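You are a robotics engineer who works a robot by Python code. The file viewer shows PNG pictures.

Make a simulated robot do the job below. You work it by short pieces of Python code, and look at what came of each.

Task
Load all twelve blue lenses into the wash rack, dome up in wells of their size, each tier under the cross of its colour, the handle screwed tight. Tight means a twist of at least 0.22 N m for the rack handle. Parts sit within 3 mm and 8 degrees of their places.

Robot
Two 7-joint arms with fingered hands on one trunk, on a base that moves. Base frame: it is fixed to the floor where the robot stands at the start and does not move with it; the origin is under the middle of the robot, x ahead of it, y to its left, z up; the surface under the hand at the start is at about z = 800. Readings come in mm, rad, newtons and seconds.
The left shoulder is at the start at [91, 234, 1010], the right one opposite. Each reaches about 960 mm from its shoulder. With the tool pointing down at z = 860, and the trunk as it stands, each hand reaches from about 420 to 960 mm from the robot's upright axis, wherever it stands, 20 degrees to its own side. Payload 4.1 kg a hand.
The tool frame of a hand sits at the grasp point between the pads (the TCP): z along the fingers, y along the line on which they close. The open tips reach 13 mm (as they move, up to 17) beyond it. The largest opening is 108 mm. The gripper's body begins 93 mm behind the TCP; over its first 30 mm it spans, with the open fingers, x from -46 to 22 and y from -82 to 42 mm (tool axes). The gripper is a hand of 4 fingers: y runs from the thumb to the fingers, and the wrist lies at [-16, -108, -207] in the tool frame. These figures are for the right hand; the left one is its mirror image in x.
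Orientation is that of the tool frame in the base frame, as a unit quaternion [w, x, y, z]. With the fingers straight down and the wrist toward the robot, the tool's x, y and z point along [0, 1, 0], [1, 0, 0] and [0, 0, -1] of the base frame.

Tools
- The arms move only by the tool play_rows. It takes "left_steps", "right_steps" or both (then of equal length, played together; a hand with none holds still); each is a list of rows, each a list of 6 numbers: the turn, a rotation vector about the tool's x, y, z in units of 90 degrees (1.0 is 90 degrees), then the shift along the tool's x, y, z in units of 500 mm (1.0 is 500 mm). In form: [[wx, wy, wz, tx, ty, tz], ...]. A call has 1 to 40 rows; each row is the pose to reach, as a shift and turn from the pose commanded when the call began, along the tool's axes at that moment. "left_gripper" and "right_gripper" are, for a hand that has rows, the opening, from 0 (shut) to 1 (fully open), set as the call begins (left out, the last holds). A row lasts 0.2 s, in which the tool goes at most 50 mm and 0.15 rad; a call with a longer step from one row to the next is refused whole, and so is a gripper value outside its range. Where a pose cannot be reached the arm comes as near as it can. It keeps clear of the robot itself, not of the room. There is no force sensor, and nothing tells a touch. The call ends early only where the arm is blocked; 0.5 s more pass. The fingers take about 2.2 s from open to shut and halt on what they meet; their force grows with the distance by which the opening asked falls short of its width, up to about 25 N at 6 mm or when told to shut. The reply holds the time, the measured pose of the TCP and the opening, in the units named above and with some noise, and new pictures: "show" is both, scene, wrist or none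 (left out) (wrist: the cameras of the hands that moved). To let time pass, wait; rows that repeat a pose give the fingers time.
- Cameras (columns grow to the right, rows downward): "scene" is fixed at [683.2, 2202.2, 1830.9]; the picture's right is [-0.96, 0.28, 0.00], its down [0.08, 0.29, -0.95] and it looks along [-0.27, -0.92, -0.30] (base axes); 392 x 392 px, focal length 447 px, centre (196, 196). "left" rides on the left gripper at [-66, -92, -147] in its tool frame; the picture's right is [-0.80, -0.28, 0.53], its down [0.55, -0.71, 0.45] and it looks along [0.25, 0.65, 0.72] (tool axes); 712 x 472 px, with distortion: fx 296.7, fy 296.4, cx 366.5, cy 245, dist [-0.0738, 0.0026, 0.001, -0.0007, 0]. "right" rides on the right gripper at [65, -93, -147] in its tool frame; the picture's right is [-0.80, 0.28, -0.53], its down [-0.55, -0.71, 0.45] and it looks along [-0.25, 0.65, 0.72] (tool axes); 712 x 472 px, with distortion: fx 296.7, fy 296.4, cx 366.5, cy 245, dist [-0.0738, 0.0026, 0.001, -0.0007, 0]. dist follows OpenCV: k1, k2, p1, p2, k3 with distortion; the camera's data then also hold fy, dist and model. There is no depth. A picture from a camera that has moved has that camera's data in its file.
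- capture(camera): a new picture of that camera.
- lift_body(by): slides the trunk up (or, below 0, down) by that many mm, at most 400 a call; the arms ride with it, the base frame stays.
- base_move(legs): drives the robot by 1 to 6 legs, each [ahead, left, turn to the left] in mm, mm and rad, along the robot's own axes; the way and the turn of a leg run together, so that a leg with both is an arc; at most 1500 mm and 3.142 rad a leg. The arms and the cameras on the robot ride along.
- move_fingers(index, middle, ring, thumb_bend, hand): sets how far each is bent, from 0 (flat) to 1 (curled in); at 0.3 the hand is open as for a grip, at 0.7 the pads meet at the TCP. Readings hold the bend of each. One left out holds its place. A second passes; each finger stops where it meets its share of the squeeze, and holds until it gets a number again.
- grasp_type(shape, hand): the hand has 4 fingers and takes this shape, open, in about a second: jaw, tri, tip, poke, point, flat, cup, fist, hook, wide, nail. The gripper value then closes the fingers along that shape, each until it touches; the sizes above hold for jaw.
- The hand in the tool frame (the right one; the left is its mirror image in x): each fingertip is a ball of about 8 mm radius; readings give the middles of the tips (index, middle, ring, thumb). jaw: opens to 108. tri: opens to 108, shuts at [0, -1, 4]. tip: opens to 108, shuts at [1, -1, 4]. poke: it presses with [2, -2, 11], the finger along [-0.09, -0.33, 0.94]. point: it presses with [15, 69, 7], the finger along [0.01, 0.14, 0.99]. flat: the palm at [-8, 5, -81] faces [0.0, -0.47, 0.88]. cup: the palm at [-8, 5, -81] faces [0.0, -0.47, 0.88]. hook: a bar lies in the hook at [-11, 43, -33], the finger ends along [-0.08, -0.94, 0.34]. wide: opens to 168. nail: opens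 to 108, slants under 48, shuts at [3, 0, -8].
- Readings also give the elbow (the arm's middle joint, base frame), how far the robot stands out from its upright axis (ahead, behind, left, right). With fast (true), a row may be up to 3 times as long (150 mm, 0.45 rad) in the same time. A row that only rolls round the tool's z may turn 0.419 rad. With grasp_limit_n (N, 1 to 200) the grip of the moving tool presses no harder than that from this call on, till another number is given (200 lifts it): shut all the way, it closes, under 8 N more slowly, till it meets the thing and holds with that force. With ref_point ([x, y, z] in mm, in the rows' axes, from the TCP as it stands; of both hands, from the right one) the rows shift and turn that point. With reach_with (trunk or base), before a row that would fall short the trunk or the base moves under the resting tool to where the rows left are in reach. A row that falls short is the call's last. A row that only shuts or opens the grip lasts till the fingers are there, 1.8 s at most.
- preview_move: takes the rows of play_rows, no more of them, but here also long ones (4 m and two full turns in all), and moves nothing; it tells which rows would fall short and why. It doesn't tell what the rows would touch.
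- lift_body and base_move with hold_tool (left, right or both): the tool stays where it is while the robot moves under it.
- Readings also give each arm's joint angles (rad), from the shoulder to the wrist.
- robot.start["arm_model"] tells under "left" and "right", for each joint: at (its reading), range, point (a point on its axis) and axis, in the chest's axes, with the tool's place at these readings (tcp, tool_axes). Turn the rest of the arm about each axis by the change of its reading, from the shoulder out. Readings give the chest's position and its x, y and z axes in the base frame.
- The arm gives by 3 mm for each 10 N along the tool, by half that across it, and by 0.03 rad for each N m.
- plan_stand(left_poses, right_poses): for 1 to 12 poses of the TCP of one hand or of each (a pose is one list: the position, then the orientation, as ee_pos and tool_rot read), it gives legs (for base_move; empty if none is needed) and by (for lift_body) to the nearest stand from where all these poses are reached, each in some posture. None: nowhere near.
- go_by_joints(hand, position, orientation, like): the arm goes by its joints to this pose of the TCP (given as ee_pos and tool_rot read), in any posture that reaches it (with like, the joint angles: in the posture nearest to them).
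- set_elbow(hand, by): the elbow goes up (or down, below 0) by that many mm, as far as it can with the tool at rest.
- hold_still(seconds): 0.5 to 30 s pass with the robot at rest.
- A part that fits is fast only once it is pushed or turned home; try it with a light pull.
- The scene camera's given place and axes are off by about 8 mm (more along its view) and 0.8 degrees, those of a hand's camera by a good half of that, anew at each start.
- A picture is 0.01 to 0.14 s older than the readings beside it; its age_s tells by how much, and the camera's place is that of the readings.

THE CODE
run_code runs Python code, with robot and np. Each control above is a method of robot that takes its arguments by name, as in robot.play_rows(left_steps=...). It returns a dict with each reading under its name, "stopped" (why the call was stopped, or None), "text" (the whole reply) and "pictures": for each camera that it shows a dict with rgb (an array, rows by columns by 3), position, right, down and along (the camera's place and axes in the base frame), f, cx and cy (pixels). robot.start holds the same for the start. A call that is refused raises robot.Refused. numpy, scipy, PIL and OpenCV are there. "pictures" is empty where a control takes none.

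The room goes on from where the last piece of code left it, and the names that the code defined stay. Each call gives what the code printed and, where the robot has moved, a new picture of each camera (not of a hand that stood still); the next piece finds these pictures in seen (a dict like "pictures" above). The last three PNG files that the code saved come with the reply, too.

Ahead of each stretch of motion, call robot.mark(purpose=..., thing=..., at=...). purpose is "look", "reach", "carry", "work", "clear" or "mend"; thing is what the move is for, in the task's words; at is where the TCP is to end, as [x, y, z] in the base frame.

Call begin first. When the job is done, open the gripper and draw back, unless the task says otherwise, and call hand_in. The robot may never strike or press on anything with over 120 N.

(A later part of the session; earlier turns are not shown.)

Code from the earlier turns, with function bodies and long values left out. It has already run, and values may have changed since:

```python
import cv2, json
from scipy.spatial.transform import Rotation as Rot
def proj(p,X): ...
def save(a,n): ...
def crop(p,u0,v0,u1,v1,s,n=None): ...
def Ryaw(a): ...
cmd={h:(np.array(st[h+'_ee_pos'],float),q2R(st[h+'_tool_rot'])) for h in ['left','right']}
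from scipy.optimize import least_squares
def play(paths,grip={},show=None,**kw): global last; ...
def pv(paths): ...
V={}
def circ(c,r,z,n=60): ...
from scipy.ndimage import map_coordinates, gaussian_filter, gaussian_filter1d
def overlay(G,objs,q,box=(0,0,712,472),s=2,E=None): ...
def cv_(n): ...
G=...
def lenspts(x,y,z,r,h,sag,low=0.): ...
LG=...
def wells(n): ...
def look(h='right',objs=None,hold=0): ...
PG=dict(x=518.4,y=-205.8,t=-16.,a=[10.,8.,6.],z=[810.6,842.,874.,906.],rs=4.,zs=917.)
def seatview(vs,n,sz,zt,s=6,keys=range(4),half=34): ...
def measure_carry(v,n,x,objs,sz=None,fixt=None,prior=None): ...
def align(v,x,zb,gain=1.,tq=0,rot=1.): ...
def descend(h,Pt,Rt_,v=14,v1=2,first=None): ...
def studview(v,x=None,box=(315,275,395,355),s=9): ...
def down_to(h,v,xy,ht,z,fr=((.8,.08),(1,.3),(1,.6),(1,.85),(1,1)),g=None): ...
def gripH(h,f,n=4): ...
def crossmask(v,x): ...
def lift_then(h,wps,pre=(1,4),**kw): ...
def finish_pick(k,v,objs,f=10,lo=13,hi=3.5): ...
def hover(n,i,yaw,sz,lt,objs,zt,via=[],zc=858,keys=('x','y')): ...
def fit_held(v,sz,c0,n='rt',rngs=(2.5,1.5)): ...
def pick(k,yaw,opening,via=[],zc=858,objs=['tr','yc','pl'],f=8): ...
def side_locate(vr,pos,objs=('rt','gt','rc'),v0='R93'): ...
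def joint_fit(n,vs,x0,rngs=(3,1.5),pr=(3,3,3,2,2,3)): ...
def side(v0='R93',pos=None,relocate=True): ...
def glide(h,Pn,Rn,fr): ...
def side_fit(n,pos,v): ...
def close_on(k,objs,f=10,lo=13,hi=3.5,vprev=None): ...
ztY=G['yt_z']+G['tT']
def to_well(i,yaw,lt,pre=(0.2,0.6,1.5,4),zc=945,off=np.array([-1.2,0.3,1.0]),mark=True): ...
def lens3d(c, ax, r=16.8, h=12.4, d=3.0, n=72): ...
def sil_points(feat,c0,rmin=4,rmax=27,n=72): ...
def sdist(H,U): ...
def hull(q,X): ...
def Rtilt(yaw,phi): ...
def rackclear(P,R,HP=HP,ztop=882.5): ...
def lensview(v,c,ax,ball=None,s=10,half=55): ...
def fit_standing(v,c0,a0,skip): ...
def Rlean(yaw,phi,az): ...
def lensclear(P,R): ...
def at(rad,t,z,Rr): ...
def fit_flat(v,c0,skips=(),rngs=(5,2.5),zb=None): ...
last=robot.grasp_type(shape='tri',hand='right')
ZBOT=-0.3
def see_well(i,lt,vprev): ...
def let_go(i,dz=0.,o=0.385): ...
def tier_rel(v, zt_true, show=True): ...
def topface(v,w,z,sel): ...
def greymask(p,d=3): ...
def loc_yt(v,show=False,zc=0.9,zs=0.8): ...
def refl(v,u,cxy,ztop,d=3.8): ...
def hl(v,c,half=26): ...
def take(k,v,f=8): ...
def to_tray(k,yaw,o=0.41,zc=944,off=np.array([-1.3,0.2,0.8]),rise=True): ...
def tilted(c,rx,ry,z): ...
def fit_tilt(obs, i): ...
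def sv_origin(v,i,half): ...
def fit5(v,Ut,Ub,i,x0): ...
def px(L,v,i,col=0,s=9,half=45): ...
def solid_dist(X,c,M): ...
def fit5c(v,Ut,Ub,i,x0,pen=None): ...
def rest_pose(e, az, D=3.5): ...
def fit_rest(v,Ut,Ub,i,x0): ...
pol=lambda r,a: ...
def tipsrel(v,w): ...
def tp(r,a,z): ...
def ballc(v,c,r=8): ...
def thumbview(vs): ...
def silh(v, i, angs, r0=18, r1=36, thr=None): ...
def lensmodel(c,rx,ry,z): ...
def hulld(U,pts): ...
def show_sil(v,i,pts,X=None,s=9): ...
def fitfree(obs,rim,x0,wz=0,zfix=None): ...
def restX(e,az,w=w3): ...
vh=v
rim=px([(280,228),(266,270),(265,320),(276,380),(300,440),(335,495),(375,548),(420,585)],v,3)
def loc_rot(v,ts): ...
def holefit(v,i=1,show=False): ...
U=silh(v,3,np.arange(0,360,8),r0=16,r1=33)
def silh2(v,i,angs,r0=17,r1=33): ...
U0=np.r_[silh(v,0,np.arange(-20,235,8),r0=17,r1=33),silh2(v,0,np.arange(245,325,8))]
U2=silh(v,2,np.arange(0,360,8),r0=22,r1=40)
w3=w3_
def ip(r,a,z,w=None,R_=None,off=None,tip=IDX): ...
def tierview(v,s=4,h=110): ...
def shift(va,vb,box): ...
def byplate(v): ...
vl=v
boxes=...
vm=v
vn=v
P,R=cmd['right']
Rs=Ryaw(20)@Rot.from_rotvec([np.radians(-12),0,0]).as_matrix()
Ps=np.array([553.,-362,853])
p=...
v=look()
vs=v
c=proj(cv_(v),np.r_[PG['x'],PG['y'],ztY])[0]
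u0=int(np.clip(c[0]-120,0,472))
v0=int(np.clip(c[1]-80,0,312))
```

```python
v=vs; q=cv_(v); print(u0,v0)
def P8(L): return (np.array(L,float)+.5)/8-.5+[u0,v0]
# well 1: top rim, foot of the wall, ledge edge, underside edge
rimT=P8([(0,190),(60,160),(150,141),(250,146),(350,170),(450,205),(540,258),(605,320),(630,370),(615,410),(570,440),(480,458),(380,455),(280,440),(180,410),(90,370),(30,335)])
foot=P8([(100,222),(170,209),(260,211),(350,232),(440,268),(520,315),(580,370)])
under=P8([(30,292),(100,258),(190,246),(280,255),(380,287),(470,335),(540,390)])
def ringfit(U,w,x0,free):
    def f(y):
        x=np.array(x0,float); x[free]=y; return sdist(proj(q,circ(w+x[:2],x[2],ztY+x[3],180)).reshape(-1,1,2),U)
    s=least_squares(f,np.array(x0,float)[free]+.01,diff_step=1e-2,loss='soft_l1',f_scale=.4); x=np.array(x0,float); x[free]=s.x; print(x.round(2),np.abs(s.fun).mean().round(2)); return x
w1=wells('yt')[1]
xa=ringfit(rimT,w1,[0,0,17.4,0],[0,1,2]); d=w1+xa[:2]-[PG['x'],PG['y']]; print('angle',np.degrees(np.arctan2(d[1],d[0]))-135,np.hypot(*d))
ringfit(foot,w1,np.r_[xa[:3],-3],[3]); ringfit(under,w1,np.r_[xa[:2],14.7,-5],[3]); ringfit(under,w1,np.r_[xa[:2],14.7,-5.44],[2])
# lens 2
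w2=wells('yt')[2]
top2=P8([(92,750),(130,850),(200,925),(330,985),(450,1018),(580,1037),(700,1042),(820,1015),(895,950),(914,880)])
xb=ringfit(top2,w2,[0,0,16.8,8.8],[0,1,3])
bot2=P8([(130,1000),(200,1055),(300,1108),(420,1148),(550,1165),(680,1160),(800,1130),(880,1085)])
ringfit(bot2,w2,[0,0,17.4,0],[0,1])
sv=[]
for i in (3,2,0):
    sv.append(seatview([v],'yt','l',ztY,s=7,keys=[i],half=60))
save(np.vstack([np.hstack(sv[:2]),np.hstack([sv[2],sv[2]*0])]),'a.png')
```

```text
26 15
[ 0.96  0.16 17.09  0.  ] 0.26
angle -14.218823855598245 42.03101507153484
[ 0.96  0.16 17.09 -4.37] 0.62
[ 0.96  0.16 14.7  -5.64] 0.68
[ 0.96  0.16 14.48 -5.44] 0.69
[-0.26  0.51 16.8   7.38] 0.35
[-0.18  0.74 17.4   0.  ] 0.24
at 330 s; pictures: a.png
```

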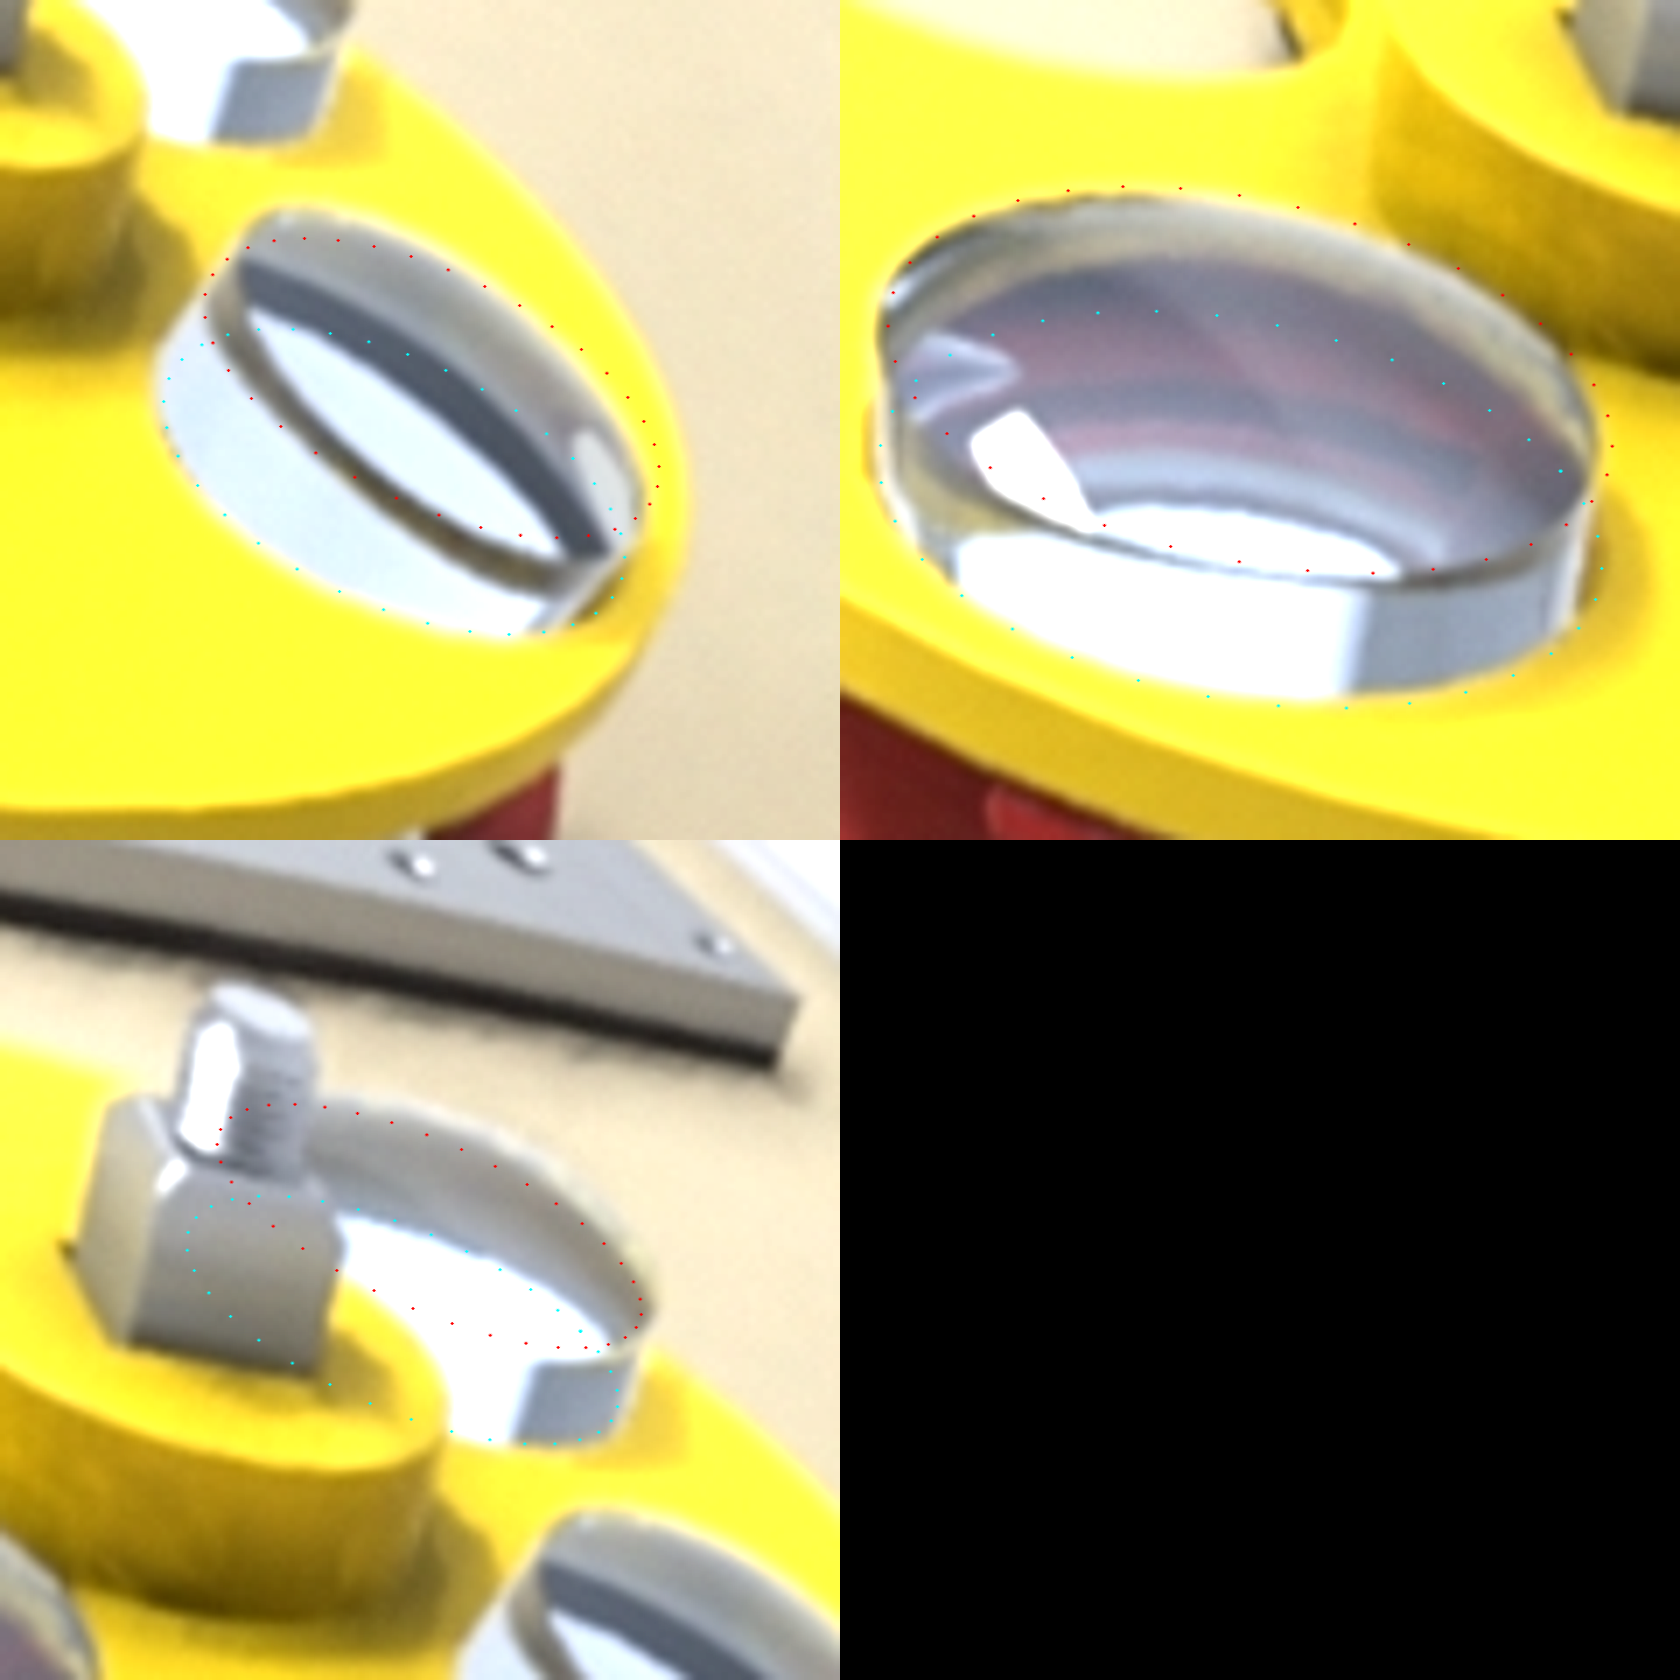

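```python
G['yt_t']=-14.2; loc_yt(vs); q=cv_(vs)
sil3=P8([(1328,870),(1360,810),(1400,745),(1440,698),(1480,684),(1540,694),(1620,730),(1700,785),(1780,860),(1840,935),(1878,1005),(1876,1050),(1840,1095),(1800,1145)])
top3=P8([(1385,815),(1410,870),(1470,940),(1560,1020),(1650,1085),(1720,1120),(1770,1128)])
def wellsat(t):
    t0=G['yt_t']; G['yt_t']=t; w=wells('yt'); G['yt_t']=t0; return w
def fit2(i,obs,rims,x0,prior_z=None):
    def mk(x,t):
        dt=np.radians(t+14.2); c,s=np.cos(dt),np.sin(dt); M=np.array([[c,-s],[s,c]]); r=M@x[2:4]
        return lensmodel(wellsat(t)[i]+M@x[:2],r[0],r[1],ztY+x[4])
    def f(x):
        r=[hulld(proj(cv_(v),mk(x,t)),U) for v,t,U in obs]+[sdist(proj(cv_(v),mk(x,t)[:72]).reshape(-1,1,2),U) for v,t,U in rims]
        return np.concatenate(r)
    s=least_squares(f,x0,loss='soft_l1',f_scale=.4,diff_step=1e-2,x_scale=[1,1,4,4,1]); x=s.x; X=mk(x,-14.2); w=wellsat(-14.2)[i]
    up=Rot.from_rotvec(np.radians([x[2],x[3],0])).apply([0,0,1.]); B=X[-72:]; lo=B[B[:,2].argmin()]; hi=B[B[:,2].argmax()]
    print('well',i,'e %.1f az %.0f  z %.1f tilt %.1f low side %.0f'%(np.hypot(*x[:2]),np.degrees(np.arctan2(x[1],x[0])),x[4],np.hypot(x[2],x[3]),np.degrees(np.arctan2(up[1],up[0]))),'low r %.1f z %.1f | high r %.1f z %.1f'%(np.hypot(*(lo[:2]-w)),lo[2]-ztY,np.hypot(*(hi[:2]-w)),hi[2]-ztY),'res %.2f'%np.abs(s.fun).mean())
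    return x,X
x3,X3=fit2(3,[(vs,-14.2,sil3)],[(vs,-14.2,top3)],[-1,1,8,8,-1.])
x3,X3=fit2(3,[(vs,-14.2,sil3),(vh,-12.8,U)],[(vs,-14.2,top3),(vh,-12.8,rim)],[-1,1,8,8,-1.])
sil2=P8([(92,750),(110,690),(170,635),(260,600),(370,590),(480,597),(600,622),(720,670),(820,738),(890,810),(914,880),(905,980)])
x2,X2=fit2(2,[(vs,-14.2,sil2)],[(vs,-14.2,top2)],[.1,.1,1,1,-4.])
x2,X2=fit2(2,[(vs,-14.2,sil2),(vh,-12.8,U2[(np.arange(len(U2))*8<80)|(np.arange(len(U2))*8>240)])],[(vs,-14.2,top2)],[.1,.1,1,1,-4.])
sil0=P8([(1180,210),(1260,218),(1350,250),(1430,298),(1500,360),(1545,425),(1548,470),(1530,540)])
top0=P8([(1420,520),(1480,515),(1525,495)])
x0_,X0=fit2(0,[(vs,-14.2,sil0),(vh,-12.8,U0[(np.arange(len(U0))<5)|(np.arange(len(U0))>27)][:-4])],[(vs,-14.2,top0)],[1,.5,-4,6,-2.])
def showfit(v,X,c,half=60,s=7):
    q=cv_(v); c=proj(q,c)[0]; c=np.clip(c,half,(712-half,472-half)); box=(int(c[0])-half,int(c[1])-half,int(c[0])+half,int(c[1])+half)
    img=np.clip(crop(V[v],*box,s)*1.2,0,255).astype(np.uint8)
    for XX,col in((X[0:72:2],(255,0,0)),(X[-72::2],(0,0,255))):
        for u in (proj(q,XX)-box[:2]+.5)*s-.5: cv2.circle(img,tuple(np.round(u*16).astype(int)),24,col,-1,cv2.LINE_AA,4)
    return img
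save(np.hstack([showfit(vs,X3,np.r_[wells('yt')[3],ztY+5]),showfit(vs,X0,np.r_[wells('yt')[0],ztY+5])]),'a.png')
save(np.clip(crop(V[vs],170,150,290,230,14)*1.8,0,255).astype(np.uint8),'b.png')
```

```text
R162 true [ 552.9 -362.7  854.6] -cmd [-0.1 -0.7  1.6] [-2.   2.8 -2. ] 89
well 3 e 2.2 az 168  z -0.1 tilt 14.1 low side -64 low r 15.1 z -4.2 | high r 17.7 z 4.0 res 0.71
well 3 e 1.6 az 121  z -0.9 tilt 12.8 low side -63 low r 14.8 z -4.6 | high r 17.9 z 2.9 res 0.63
well 2 e 0.2 az 58  z -1.7 tilt 1.4 low side -102 low r 16.6 z -2.1 | high r 17.0 z -1.3 res 0.24
well 2 e 0.6 az 76  z -2.0 tilt 1.8 low side -89 low r 16.2 z -2.5 | high r 17.4 z -1.5 res 0.54
well 0 e 1.2 az 16  z 0.1 tilt 7.0 low side -133 low r 15.6 z -1.9 | high r 17.8 z 2.2 res 0.45
at 330 s; pictures: a.png, b.png
```

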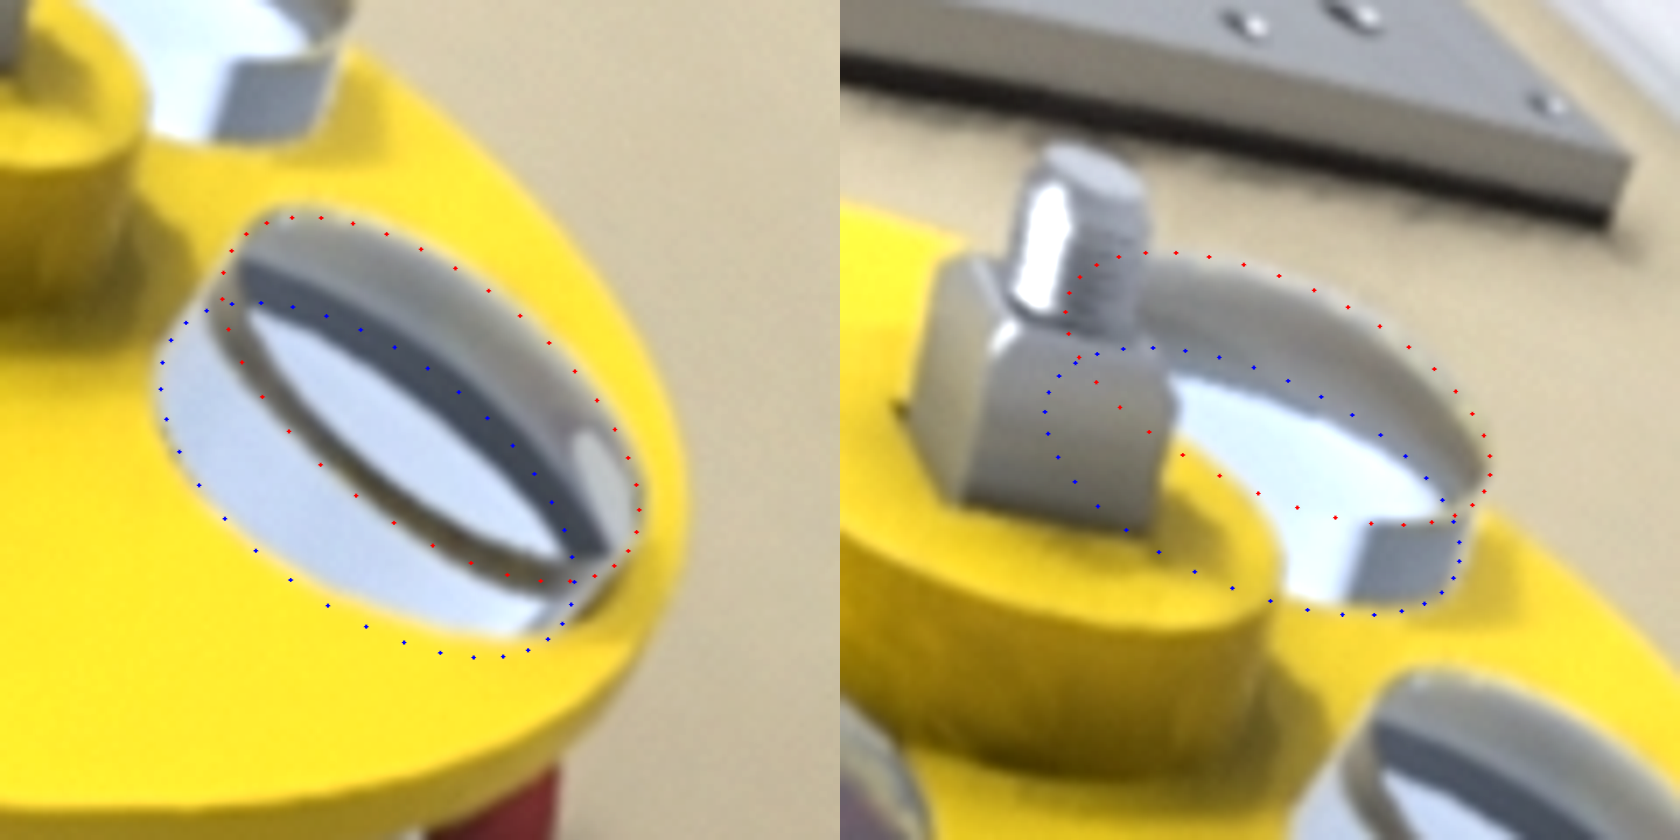

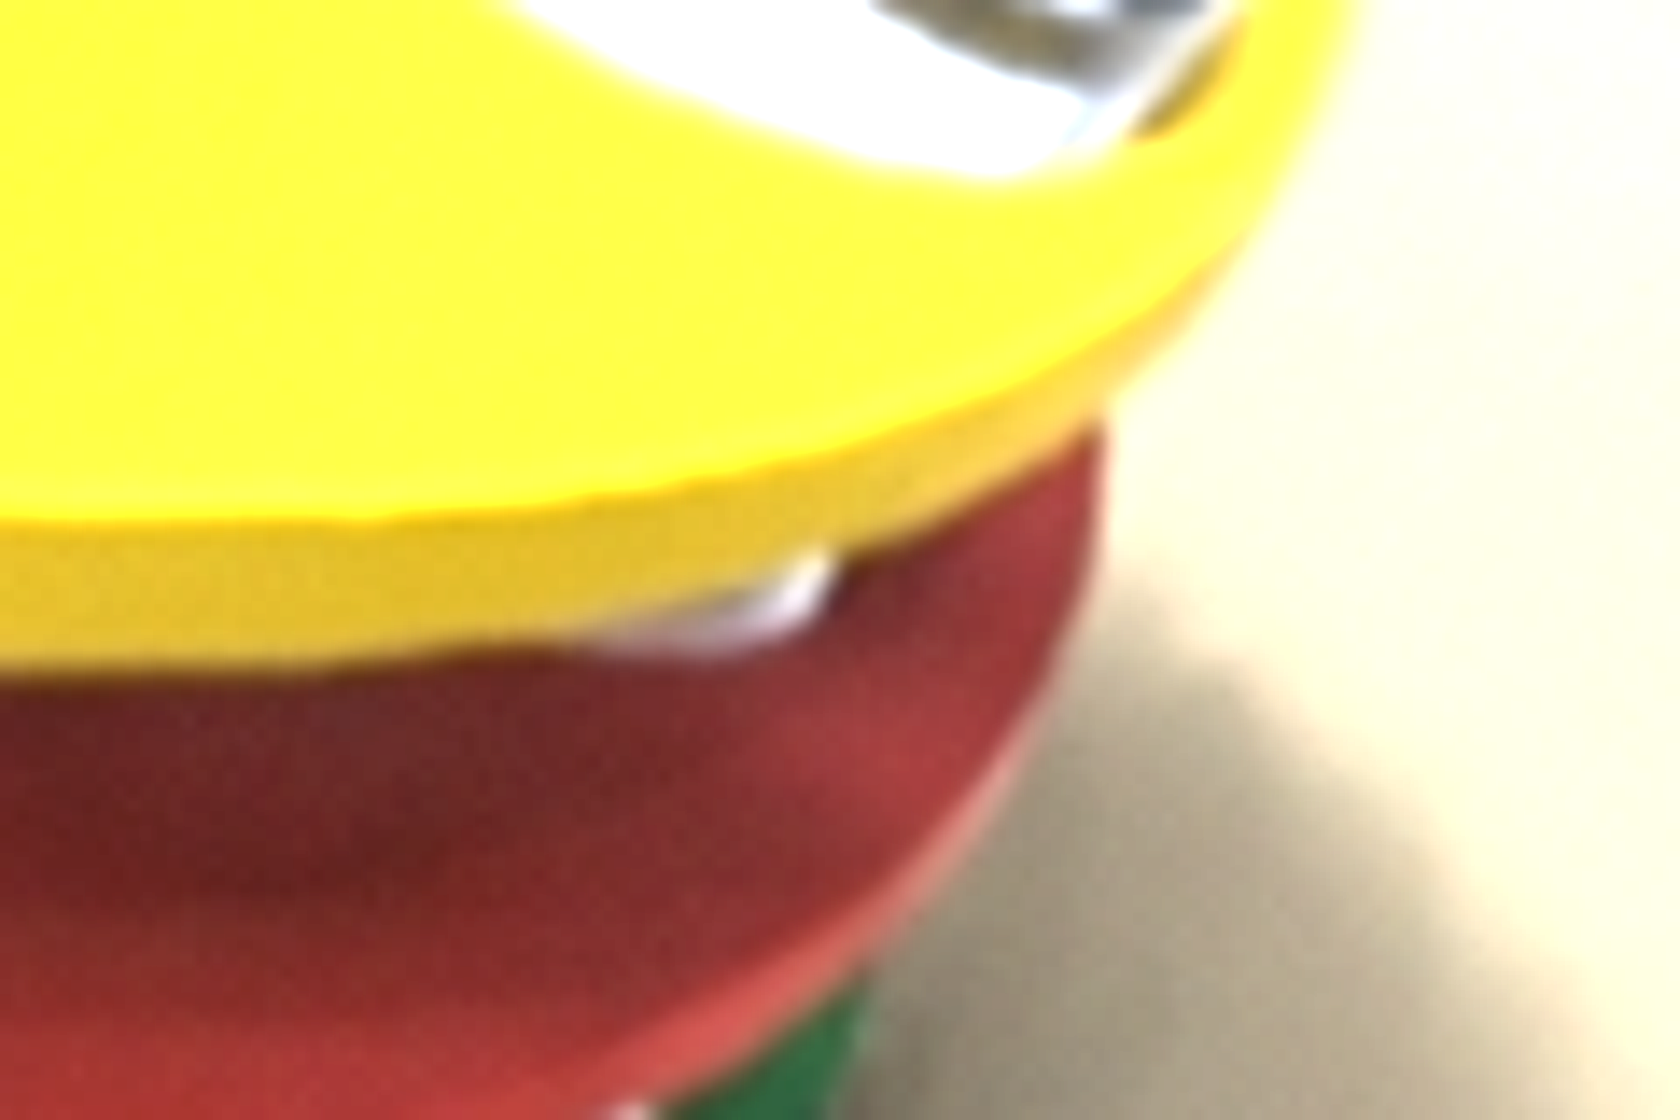

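```python
print(LG,G['tT'],ZBOT)
ks=[k for k in V if k[0]=='R' and k[1:].isdigit() and 118<=int(k[1:])<=137]
ims=[cv2.putText(cv2.resize(V[k]['rgb'],(356,236)),k,(5,20),0,.7,(255,0,0),2) for k in ks]
while len(ims)%5: ims.append(ims[0]*0)
save(np.vstack([np.hstack(ims[i:i+5]) for i in range(0,len(ims),5)]),'a.png')
```

```text
{'s': [10.687708082626376, 9.537479954728596, 3.0], 'm': [13.711514026140033, 9.434315248209723, 3.0], 'l': [16.815793134012004, 9.410085628690904, 3.0]} 5.4374066974991475 -0.3
at 330 s; pictures: a.png
```

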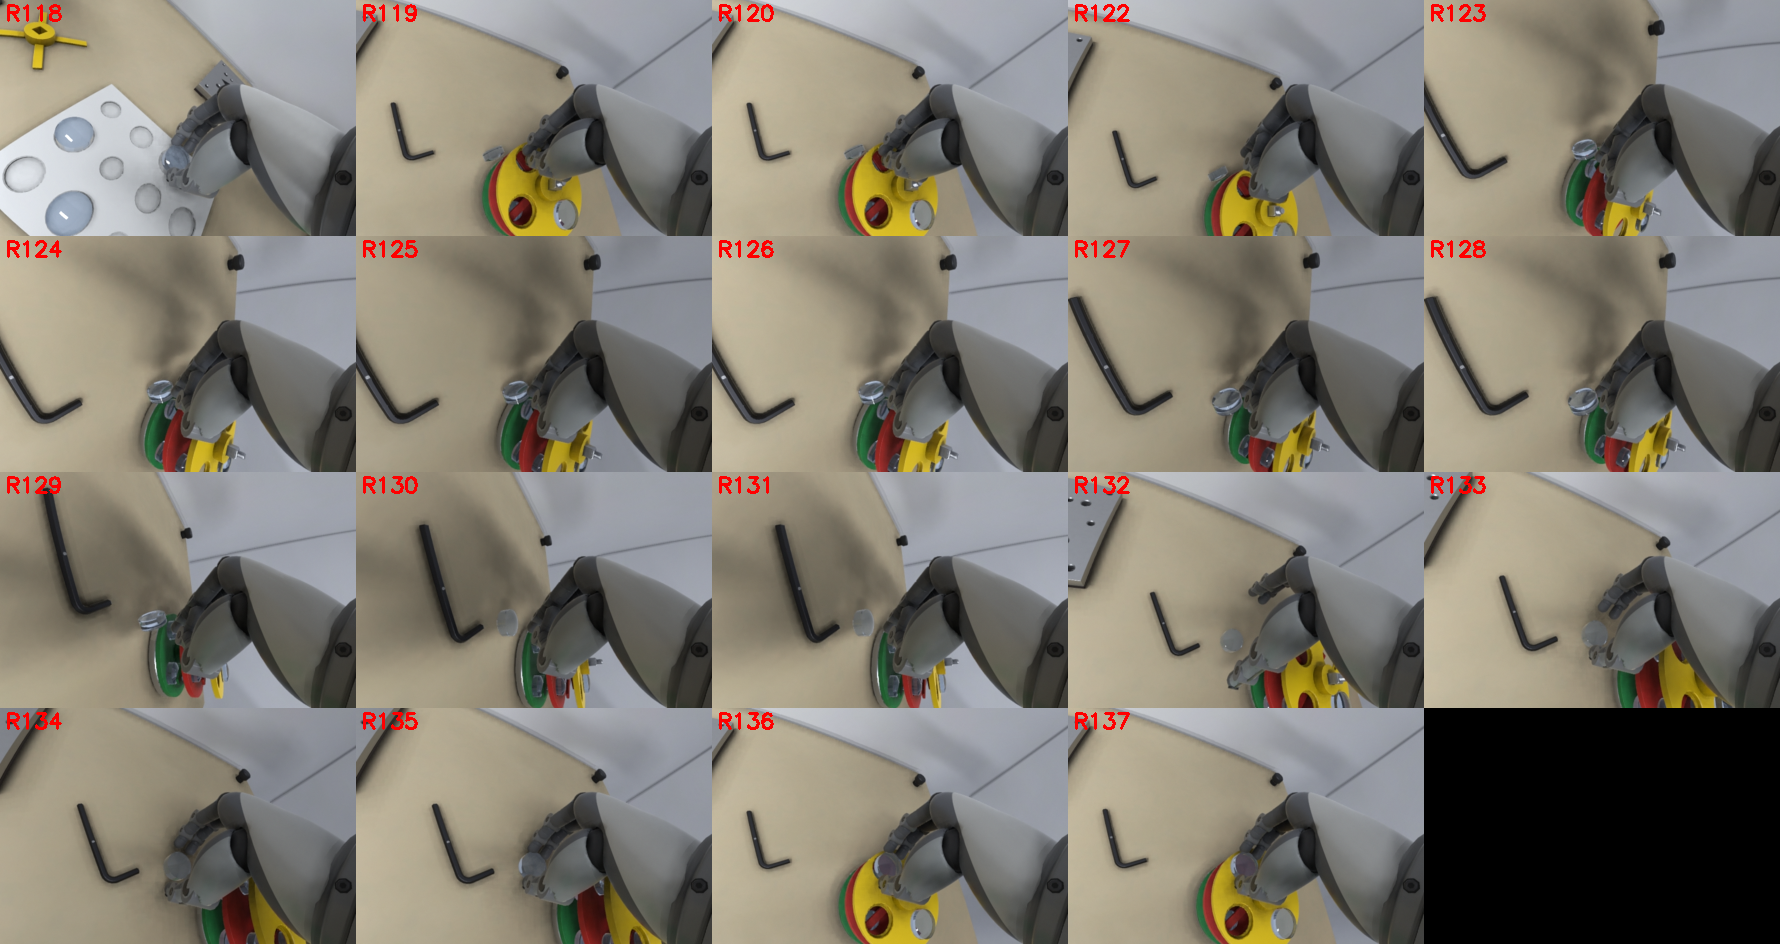

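```python
ims=[]
for k,c in (('R119',(274,308)),('R123',(320,298)),('R127',(316,330)),('R128',(312,332)),('R129',(304,296)),('R130',(302,302))):
    ims.append(np.clip(crop(V[k],c[0]-36,c[1]-36,c[0]+36,c[1]+36,9)*1.5,0,255).astype(np.uint8))
save(np.vstack([np.hstack(ims[:3]),np.hstack(ims[3:])]),'a.png')
def lensmodel(c,rx,ry,z,h=12.,sag=3.6):
    M=Rot.from_rotvec(np.radians([rx,ry,0])).as_matrix(); X=lenspts(0,0,0,16.8,h,sag); return np.r_[c,z]+X@M.T
x2,X2=fit2(2,[(vs,-14.2,sil2)],[(vs,-14.2,top2)],[.1,.1,1,1,-4.])
x3,X3=fit2(3,[(vs,-14.2,sil3[1:])],[(vs,-14.2,top3)],[-1,1,8,8,-1.])
x3,X3=fit2(3,[(vs,-14.2,sil3[1:]),(vh,-12.8,U[(np.arange(len(U))*8<60)|(np.arange(len(U))*8>245)])],[(vs,-14.2,top3),(vh,-12.8,rim)],[-1,1,8,8,-1.])
x0_,X0=fit2(0,[(vs,-14.2,sil0),(vh,-12.8,U0[(np.arange(len(U0))<5)|(np.arange(len(U0))>27)][:-4])],[(vs,-14.2,top0)],[1,.5,-4,6,-2.])
save(np.hstack([showfit(vs,X3,np.r_[wells('yt')[3],ztY+5],50,9),showfit(vs,X2,np.r_[wells('yt')[2],ztY+5],60,9)[90:990,:]]),'b.png')
```

```text
well 2 e 0.2 az 63  z -4.2 tilt 1.4 low side -102 low r 16.6 z -4.6 | high r 17.0 z -3.8 res 0.24
well 3 e 3.6 az 177  z -1.8 tilt 14.1 low side -62 low r 14.7 z -5.9 | high r 18.5 z 2.3 res 0.70
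well 3 e 2.1 az 122  z -3.2 tilt 13.6 low side -64 low r 14.2 z -7.2 | high r 18.4 z 0.7 res 0.76
well 0 e 1.5 az 22  z -2.4 tilt 7.0 low side -132 low r 15.3 z -4.5 | high r 18.0 z -0.4 res 0.44
at 330 s; pictures: a.png, b.png
```

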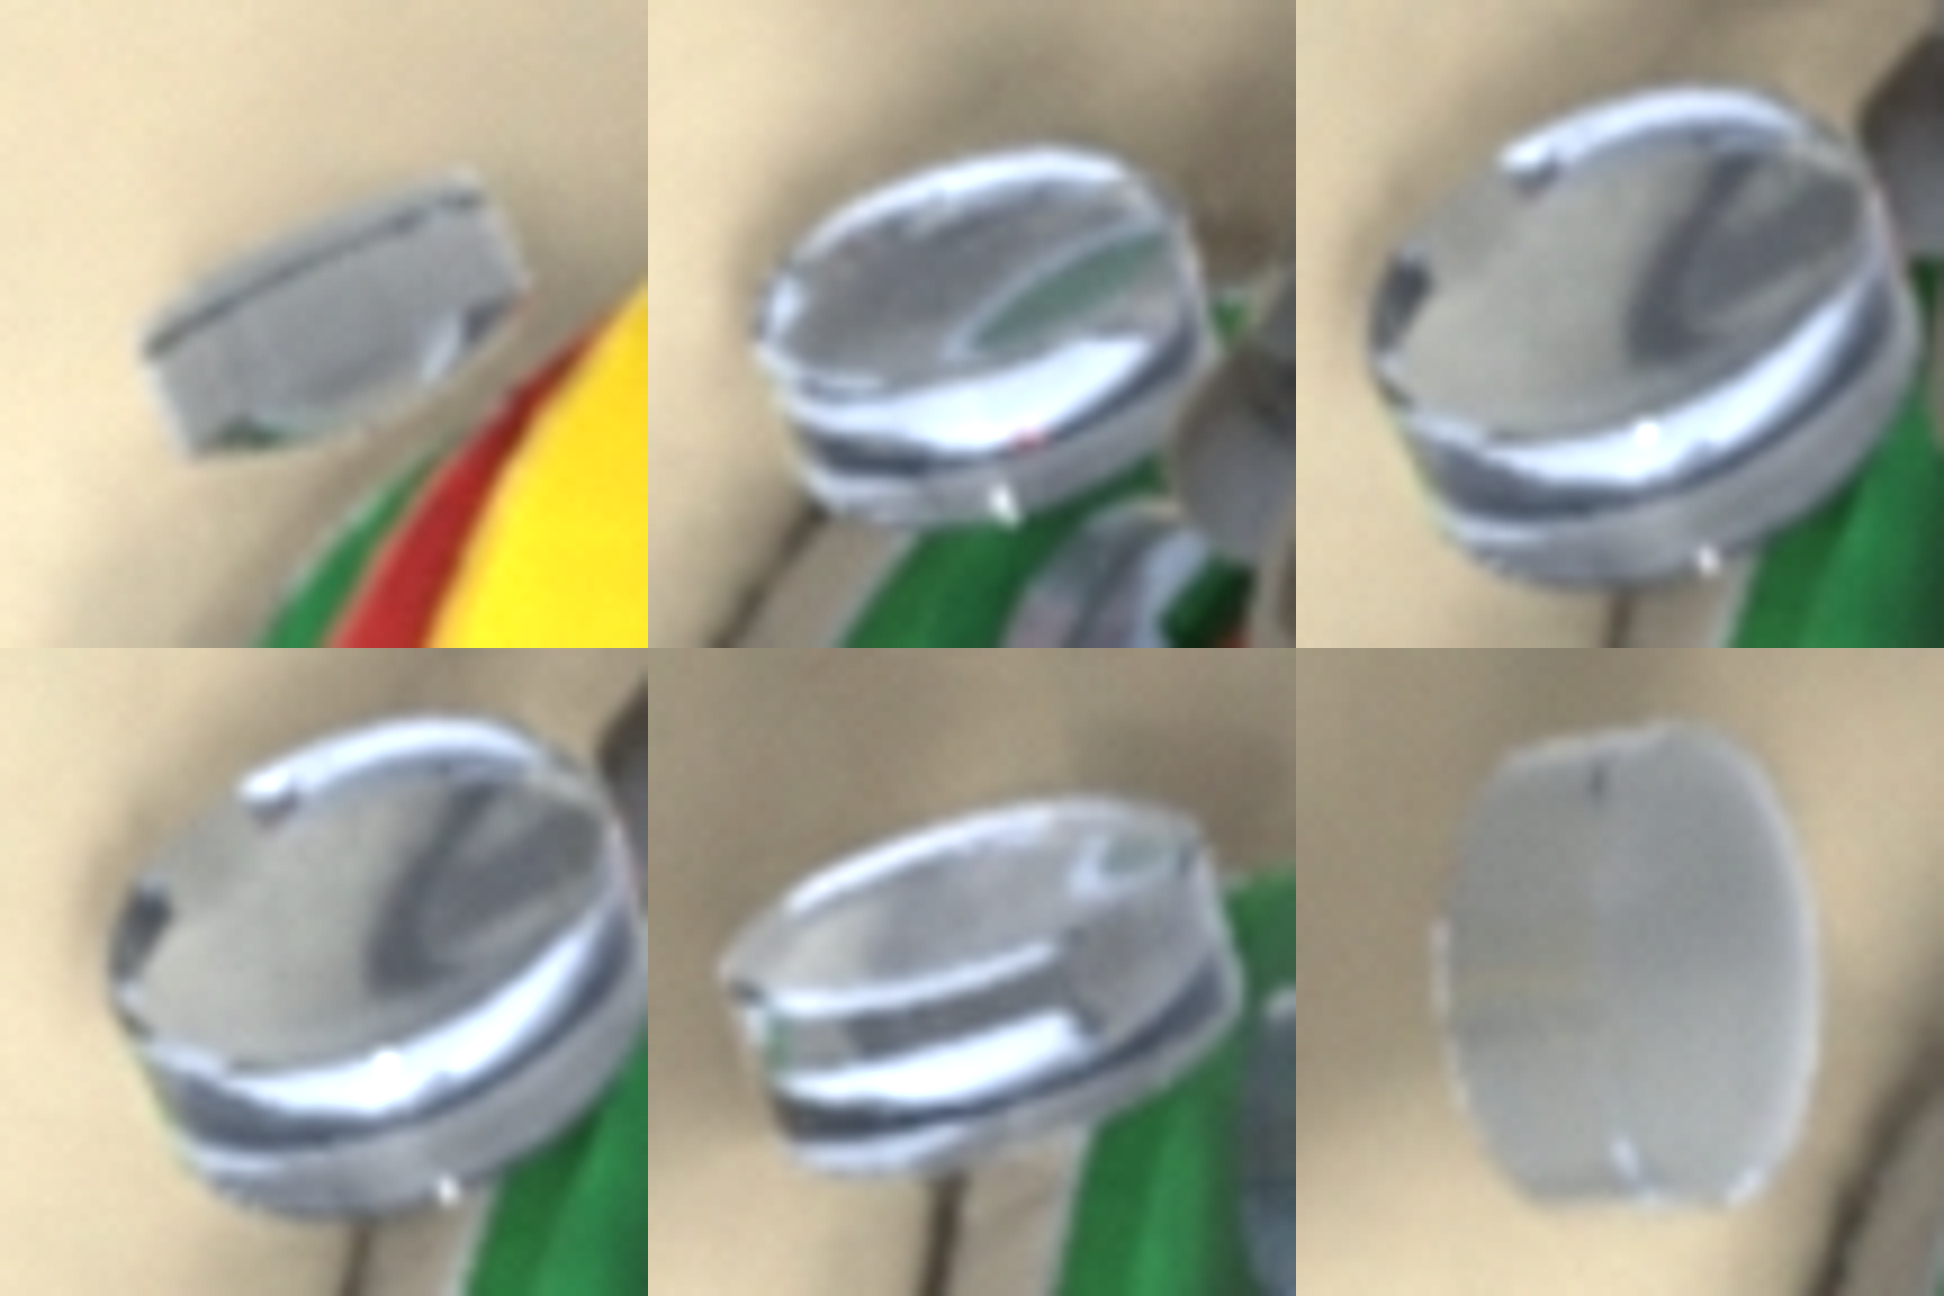

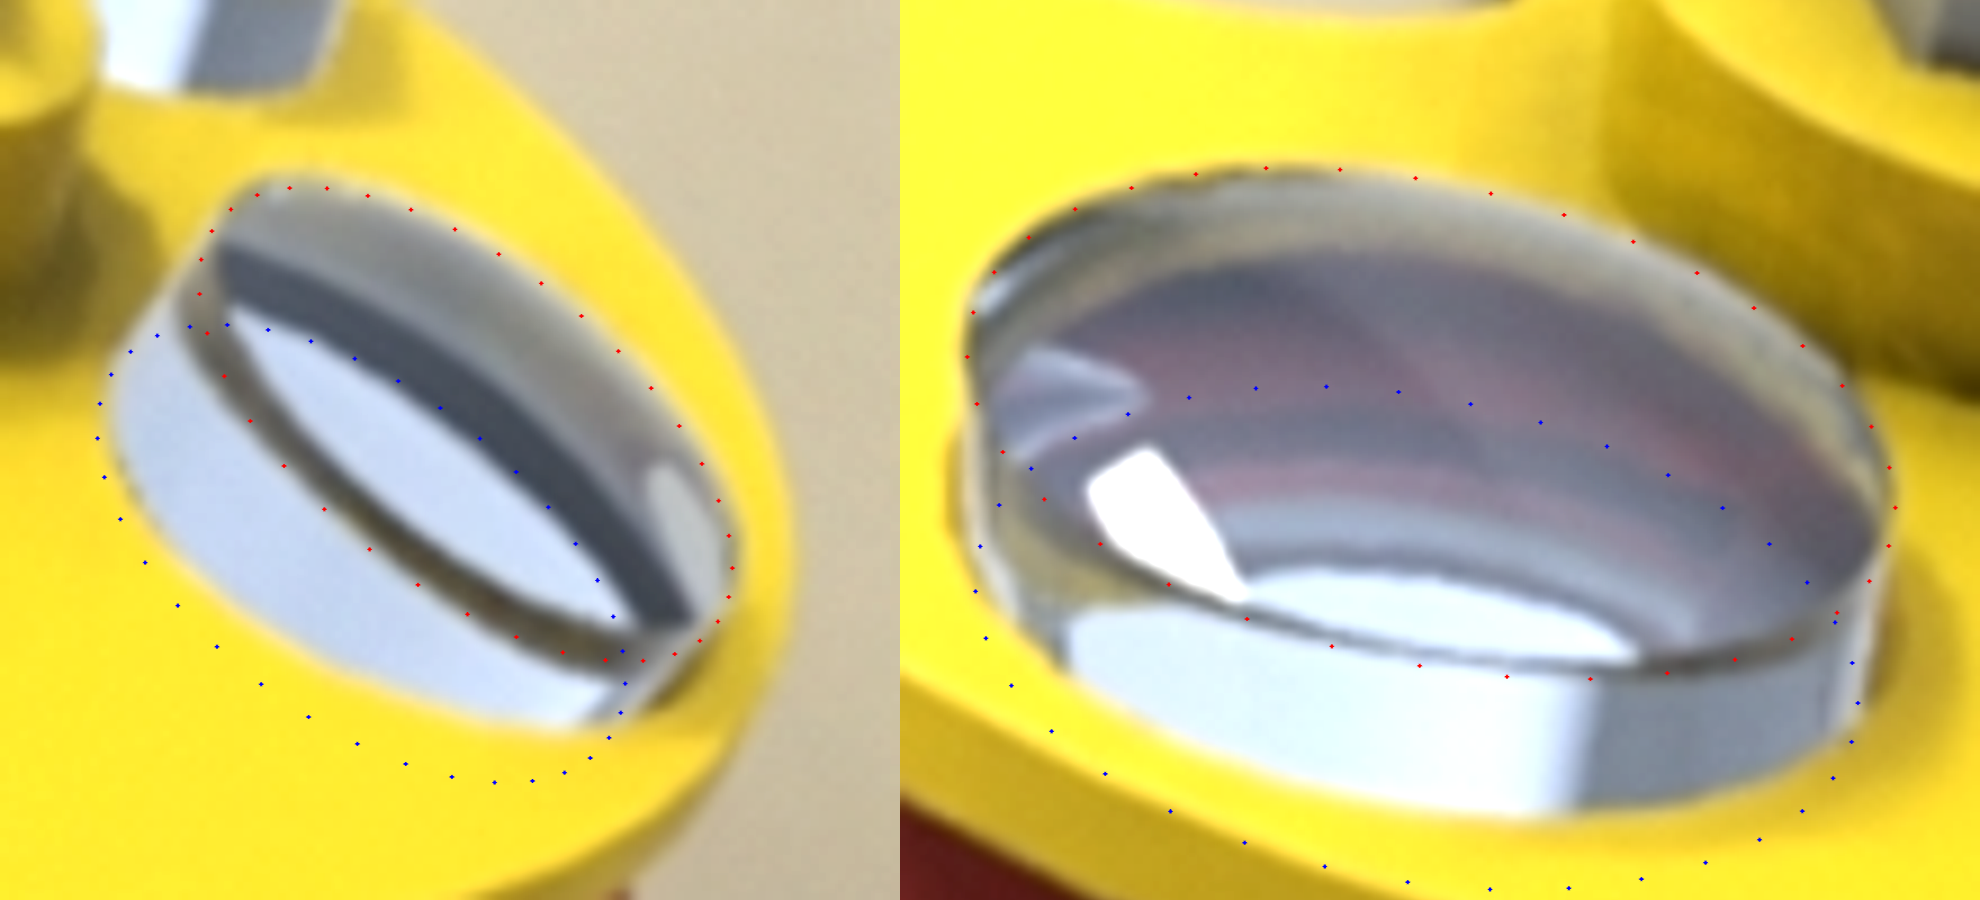

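```python
def silh3(v,c,angs,r0,r1):
    img=V[v]['rgb'].astype(float); out=[]
    for a in angs:
        d=np.array([np.cos(np.radians(a)),np.sin(np.radians(a))]); s=np.arange(r0,r1,.1); S=c+s[:,None]*d
        pr=np.stack([map_coordinates(img[:,:,k],[S[:,1],S[:,0]],order=1) for k in range(3)],-1)
        y=((pr[:,0]+pr[:,1])/2-pr[:,2])/np.maximum((pr[:,0]+pr[:,1])/2,30); y=gaussian_filter1d(y,3)
        k=np.argmax(y>0.42); out.append(S[k])
    return np.array(out)
c3=proj(cv_(vs),np.r_[wells('yt')[3],ztY+4])[0]
S3=silh3(vs,c3,np.arange(195,400,6),12,48)
Ut=U[(np.arange(len(U))*8<60)|(np.arange(len(U))*8>245)]
x3a,X3a=fit2(3,[(vs,-14.2,S3)],[],[-1,1,8,8,-3.])
x3,X3=fit2(3,[(vs,-14.2,S3),(vh,-12.8,Ut)],[],[-1,1,8,8,-3.])
im=showfit(vs,X3,np.r_[wells('yt')[3],ztY+5],50,9); c=proj(cv_(vs),np.r_[wells('yt')[3],ztY+5])[0]
for u in (S3-[int(c[0])-50,int(c[1])-50]+.5)*9-.5: cv2.circle(im,tuple(np.round(u*16).astype(int)),30,(0,160,0),-1,cv2.LINE_AA,4)
G['yt_t']=-12.8; dt=np.radians(1.4); M=np.array([[np.cos(dt),-np.sin(dt)],[np.sin(dt),np.cos(dt)]]); Xr=X3.copy(); Xr[:,:2]=(X3[:,:2]-[PG['x'],PG['y']])@M.T+[PG['x'],PG['y']]
im2=showfit(vh,Xr,np.r_[wells('yt')[3],ztY+5],50,9); G['yt_t']=-14.2
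save(np.vstack([np.hstack([im,im2]),np.hstack([showfit(vs,X3a,np.r_[wells('yt')[3],ztY+5],50,9),showfit('R114',lensmodel(wellsat(-15.3)[2],0,0,ztY-4.3),np.r_[wells('yt')[2],ztY+5],50,9)])]),'a.png')
```

```text
well 3 e 3.7 az -174  z -0.7 tilt 13.5 low side -63 low r 15.6 z -4.6 | high r 17.9 z 3.3 res 0.16
well 3 e 2.3 az 128  z -2.4 tilt 13.8 low side -65 low r 14.1 z -6.4 | high r 18.5 z 1.7 res 0.36
at 330 s; pictures: a.png
```

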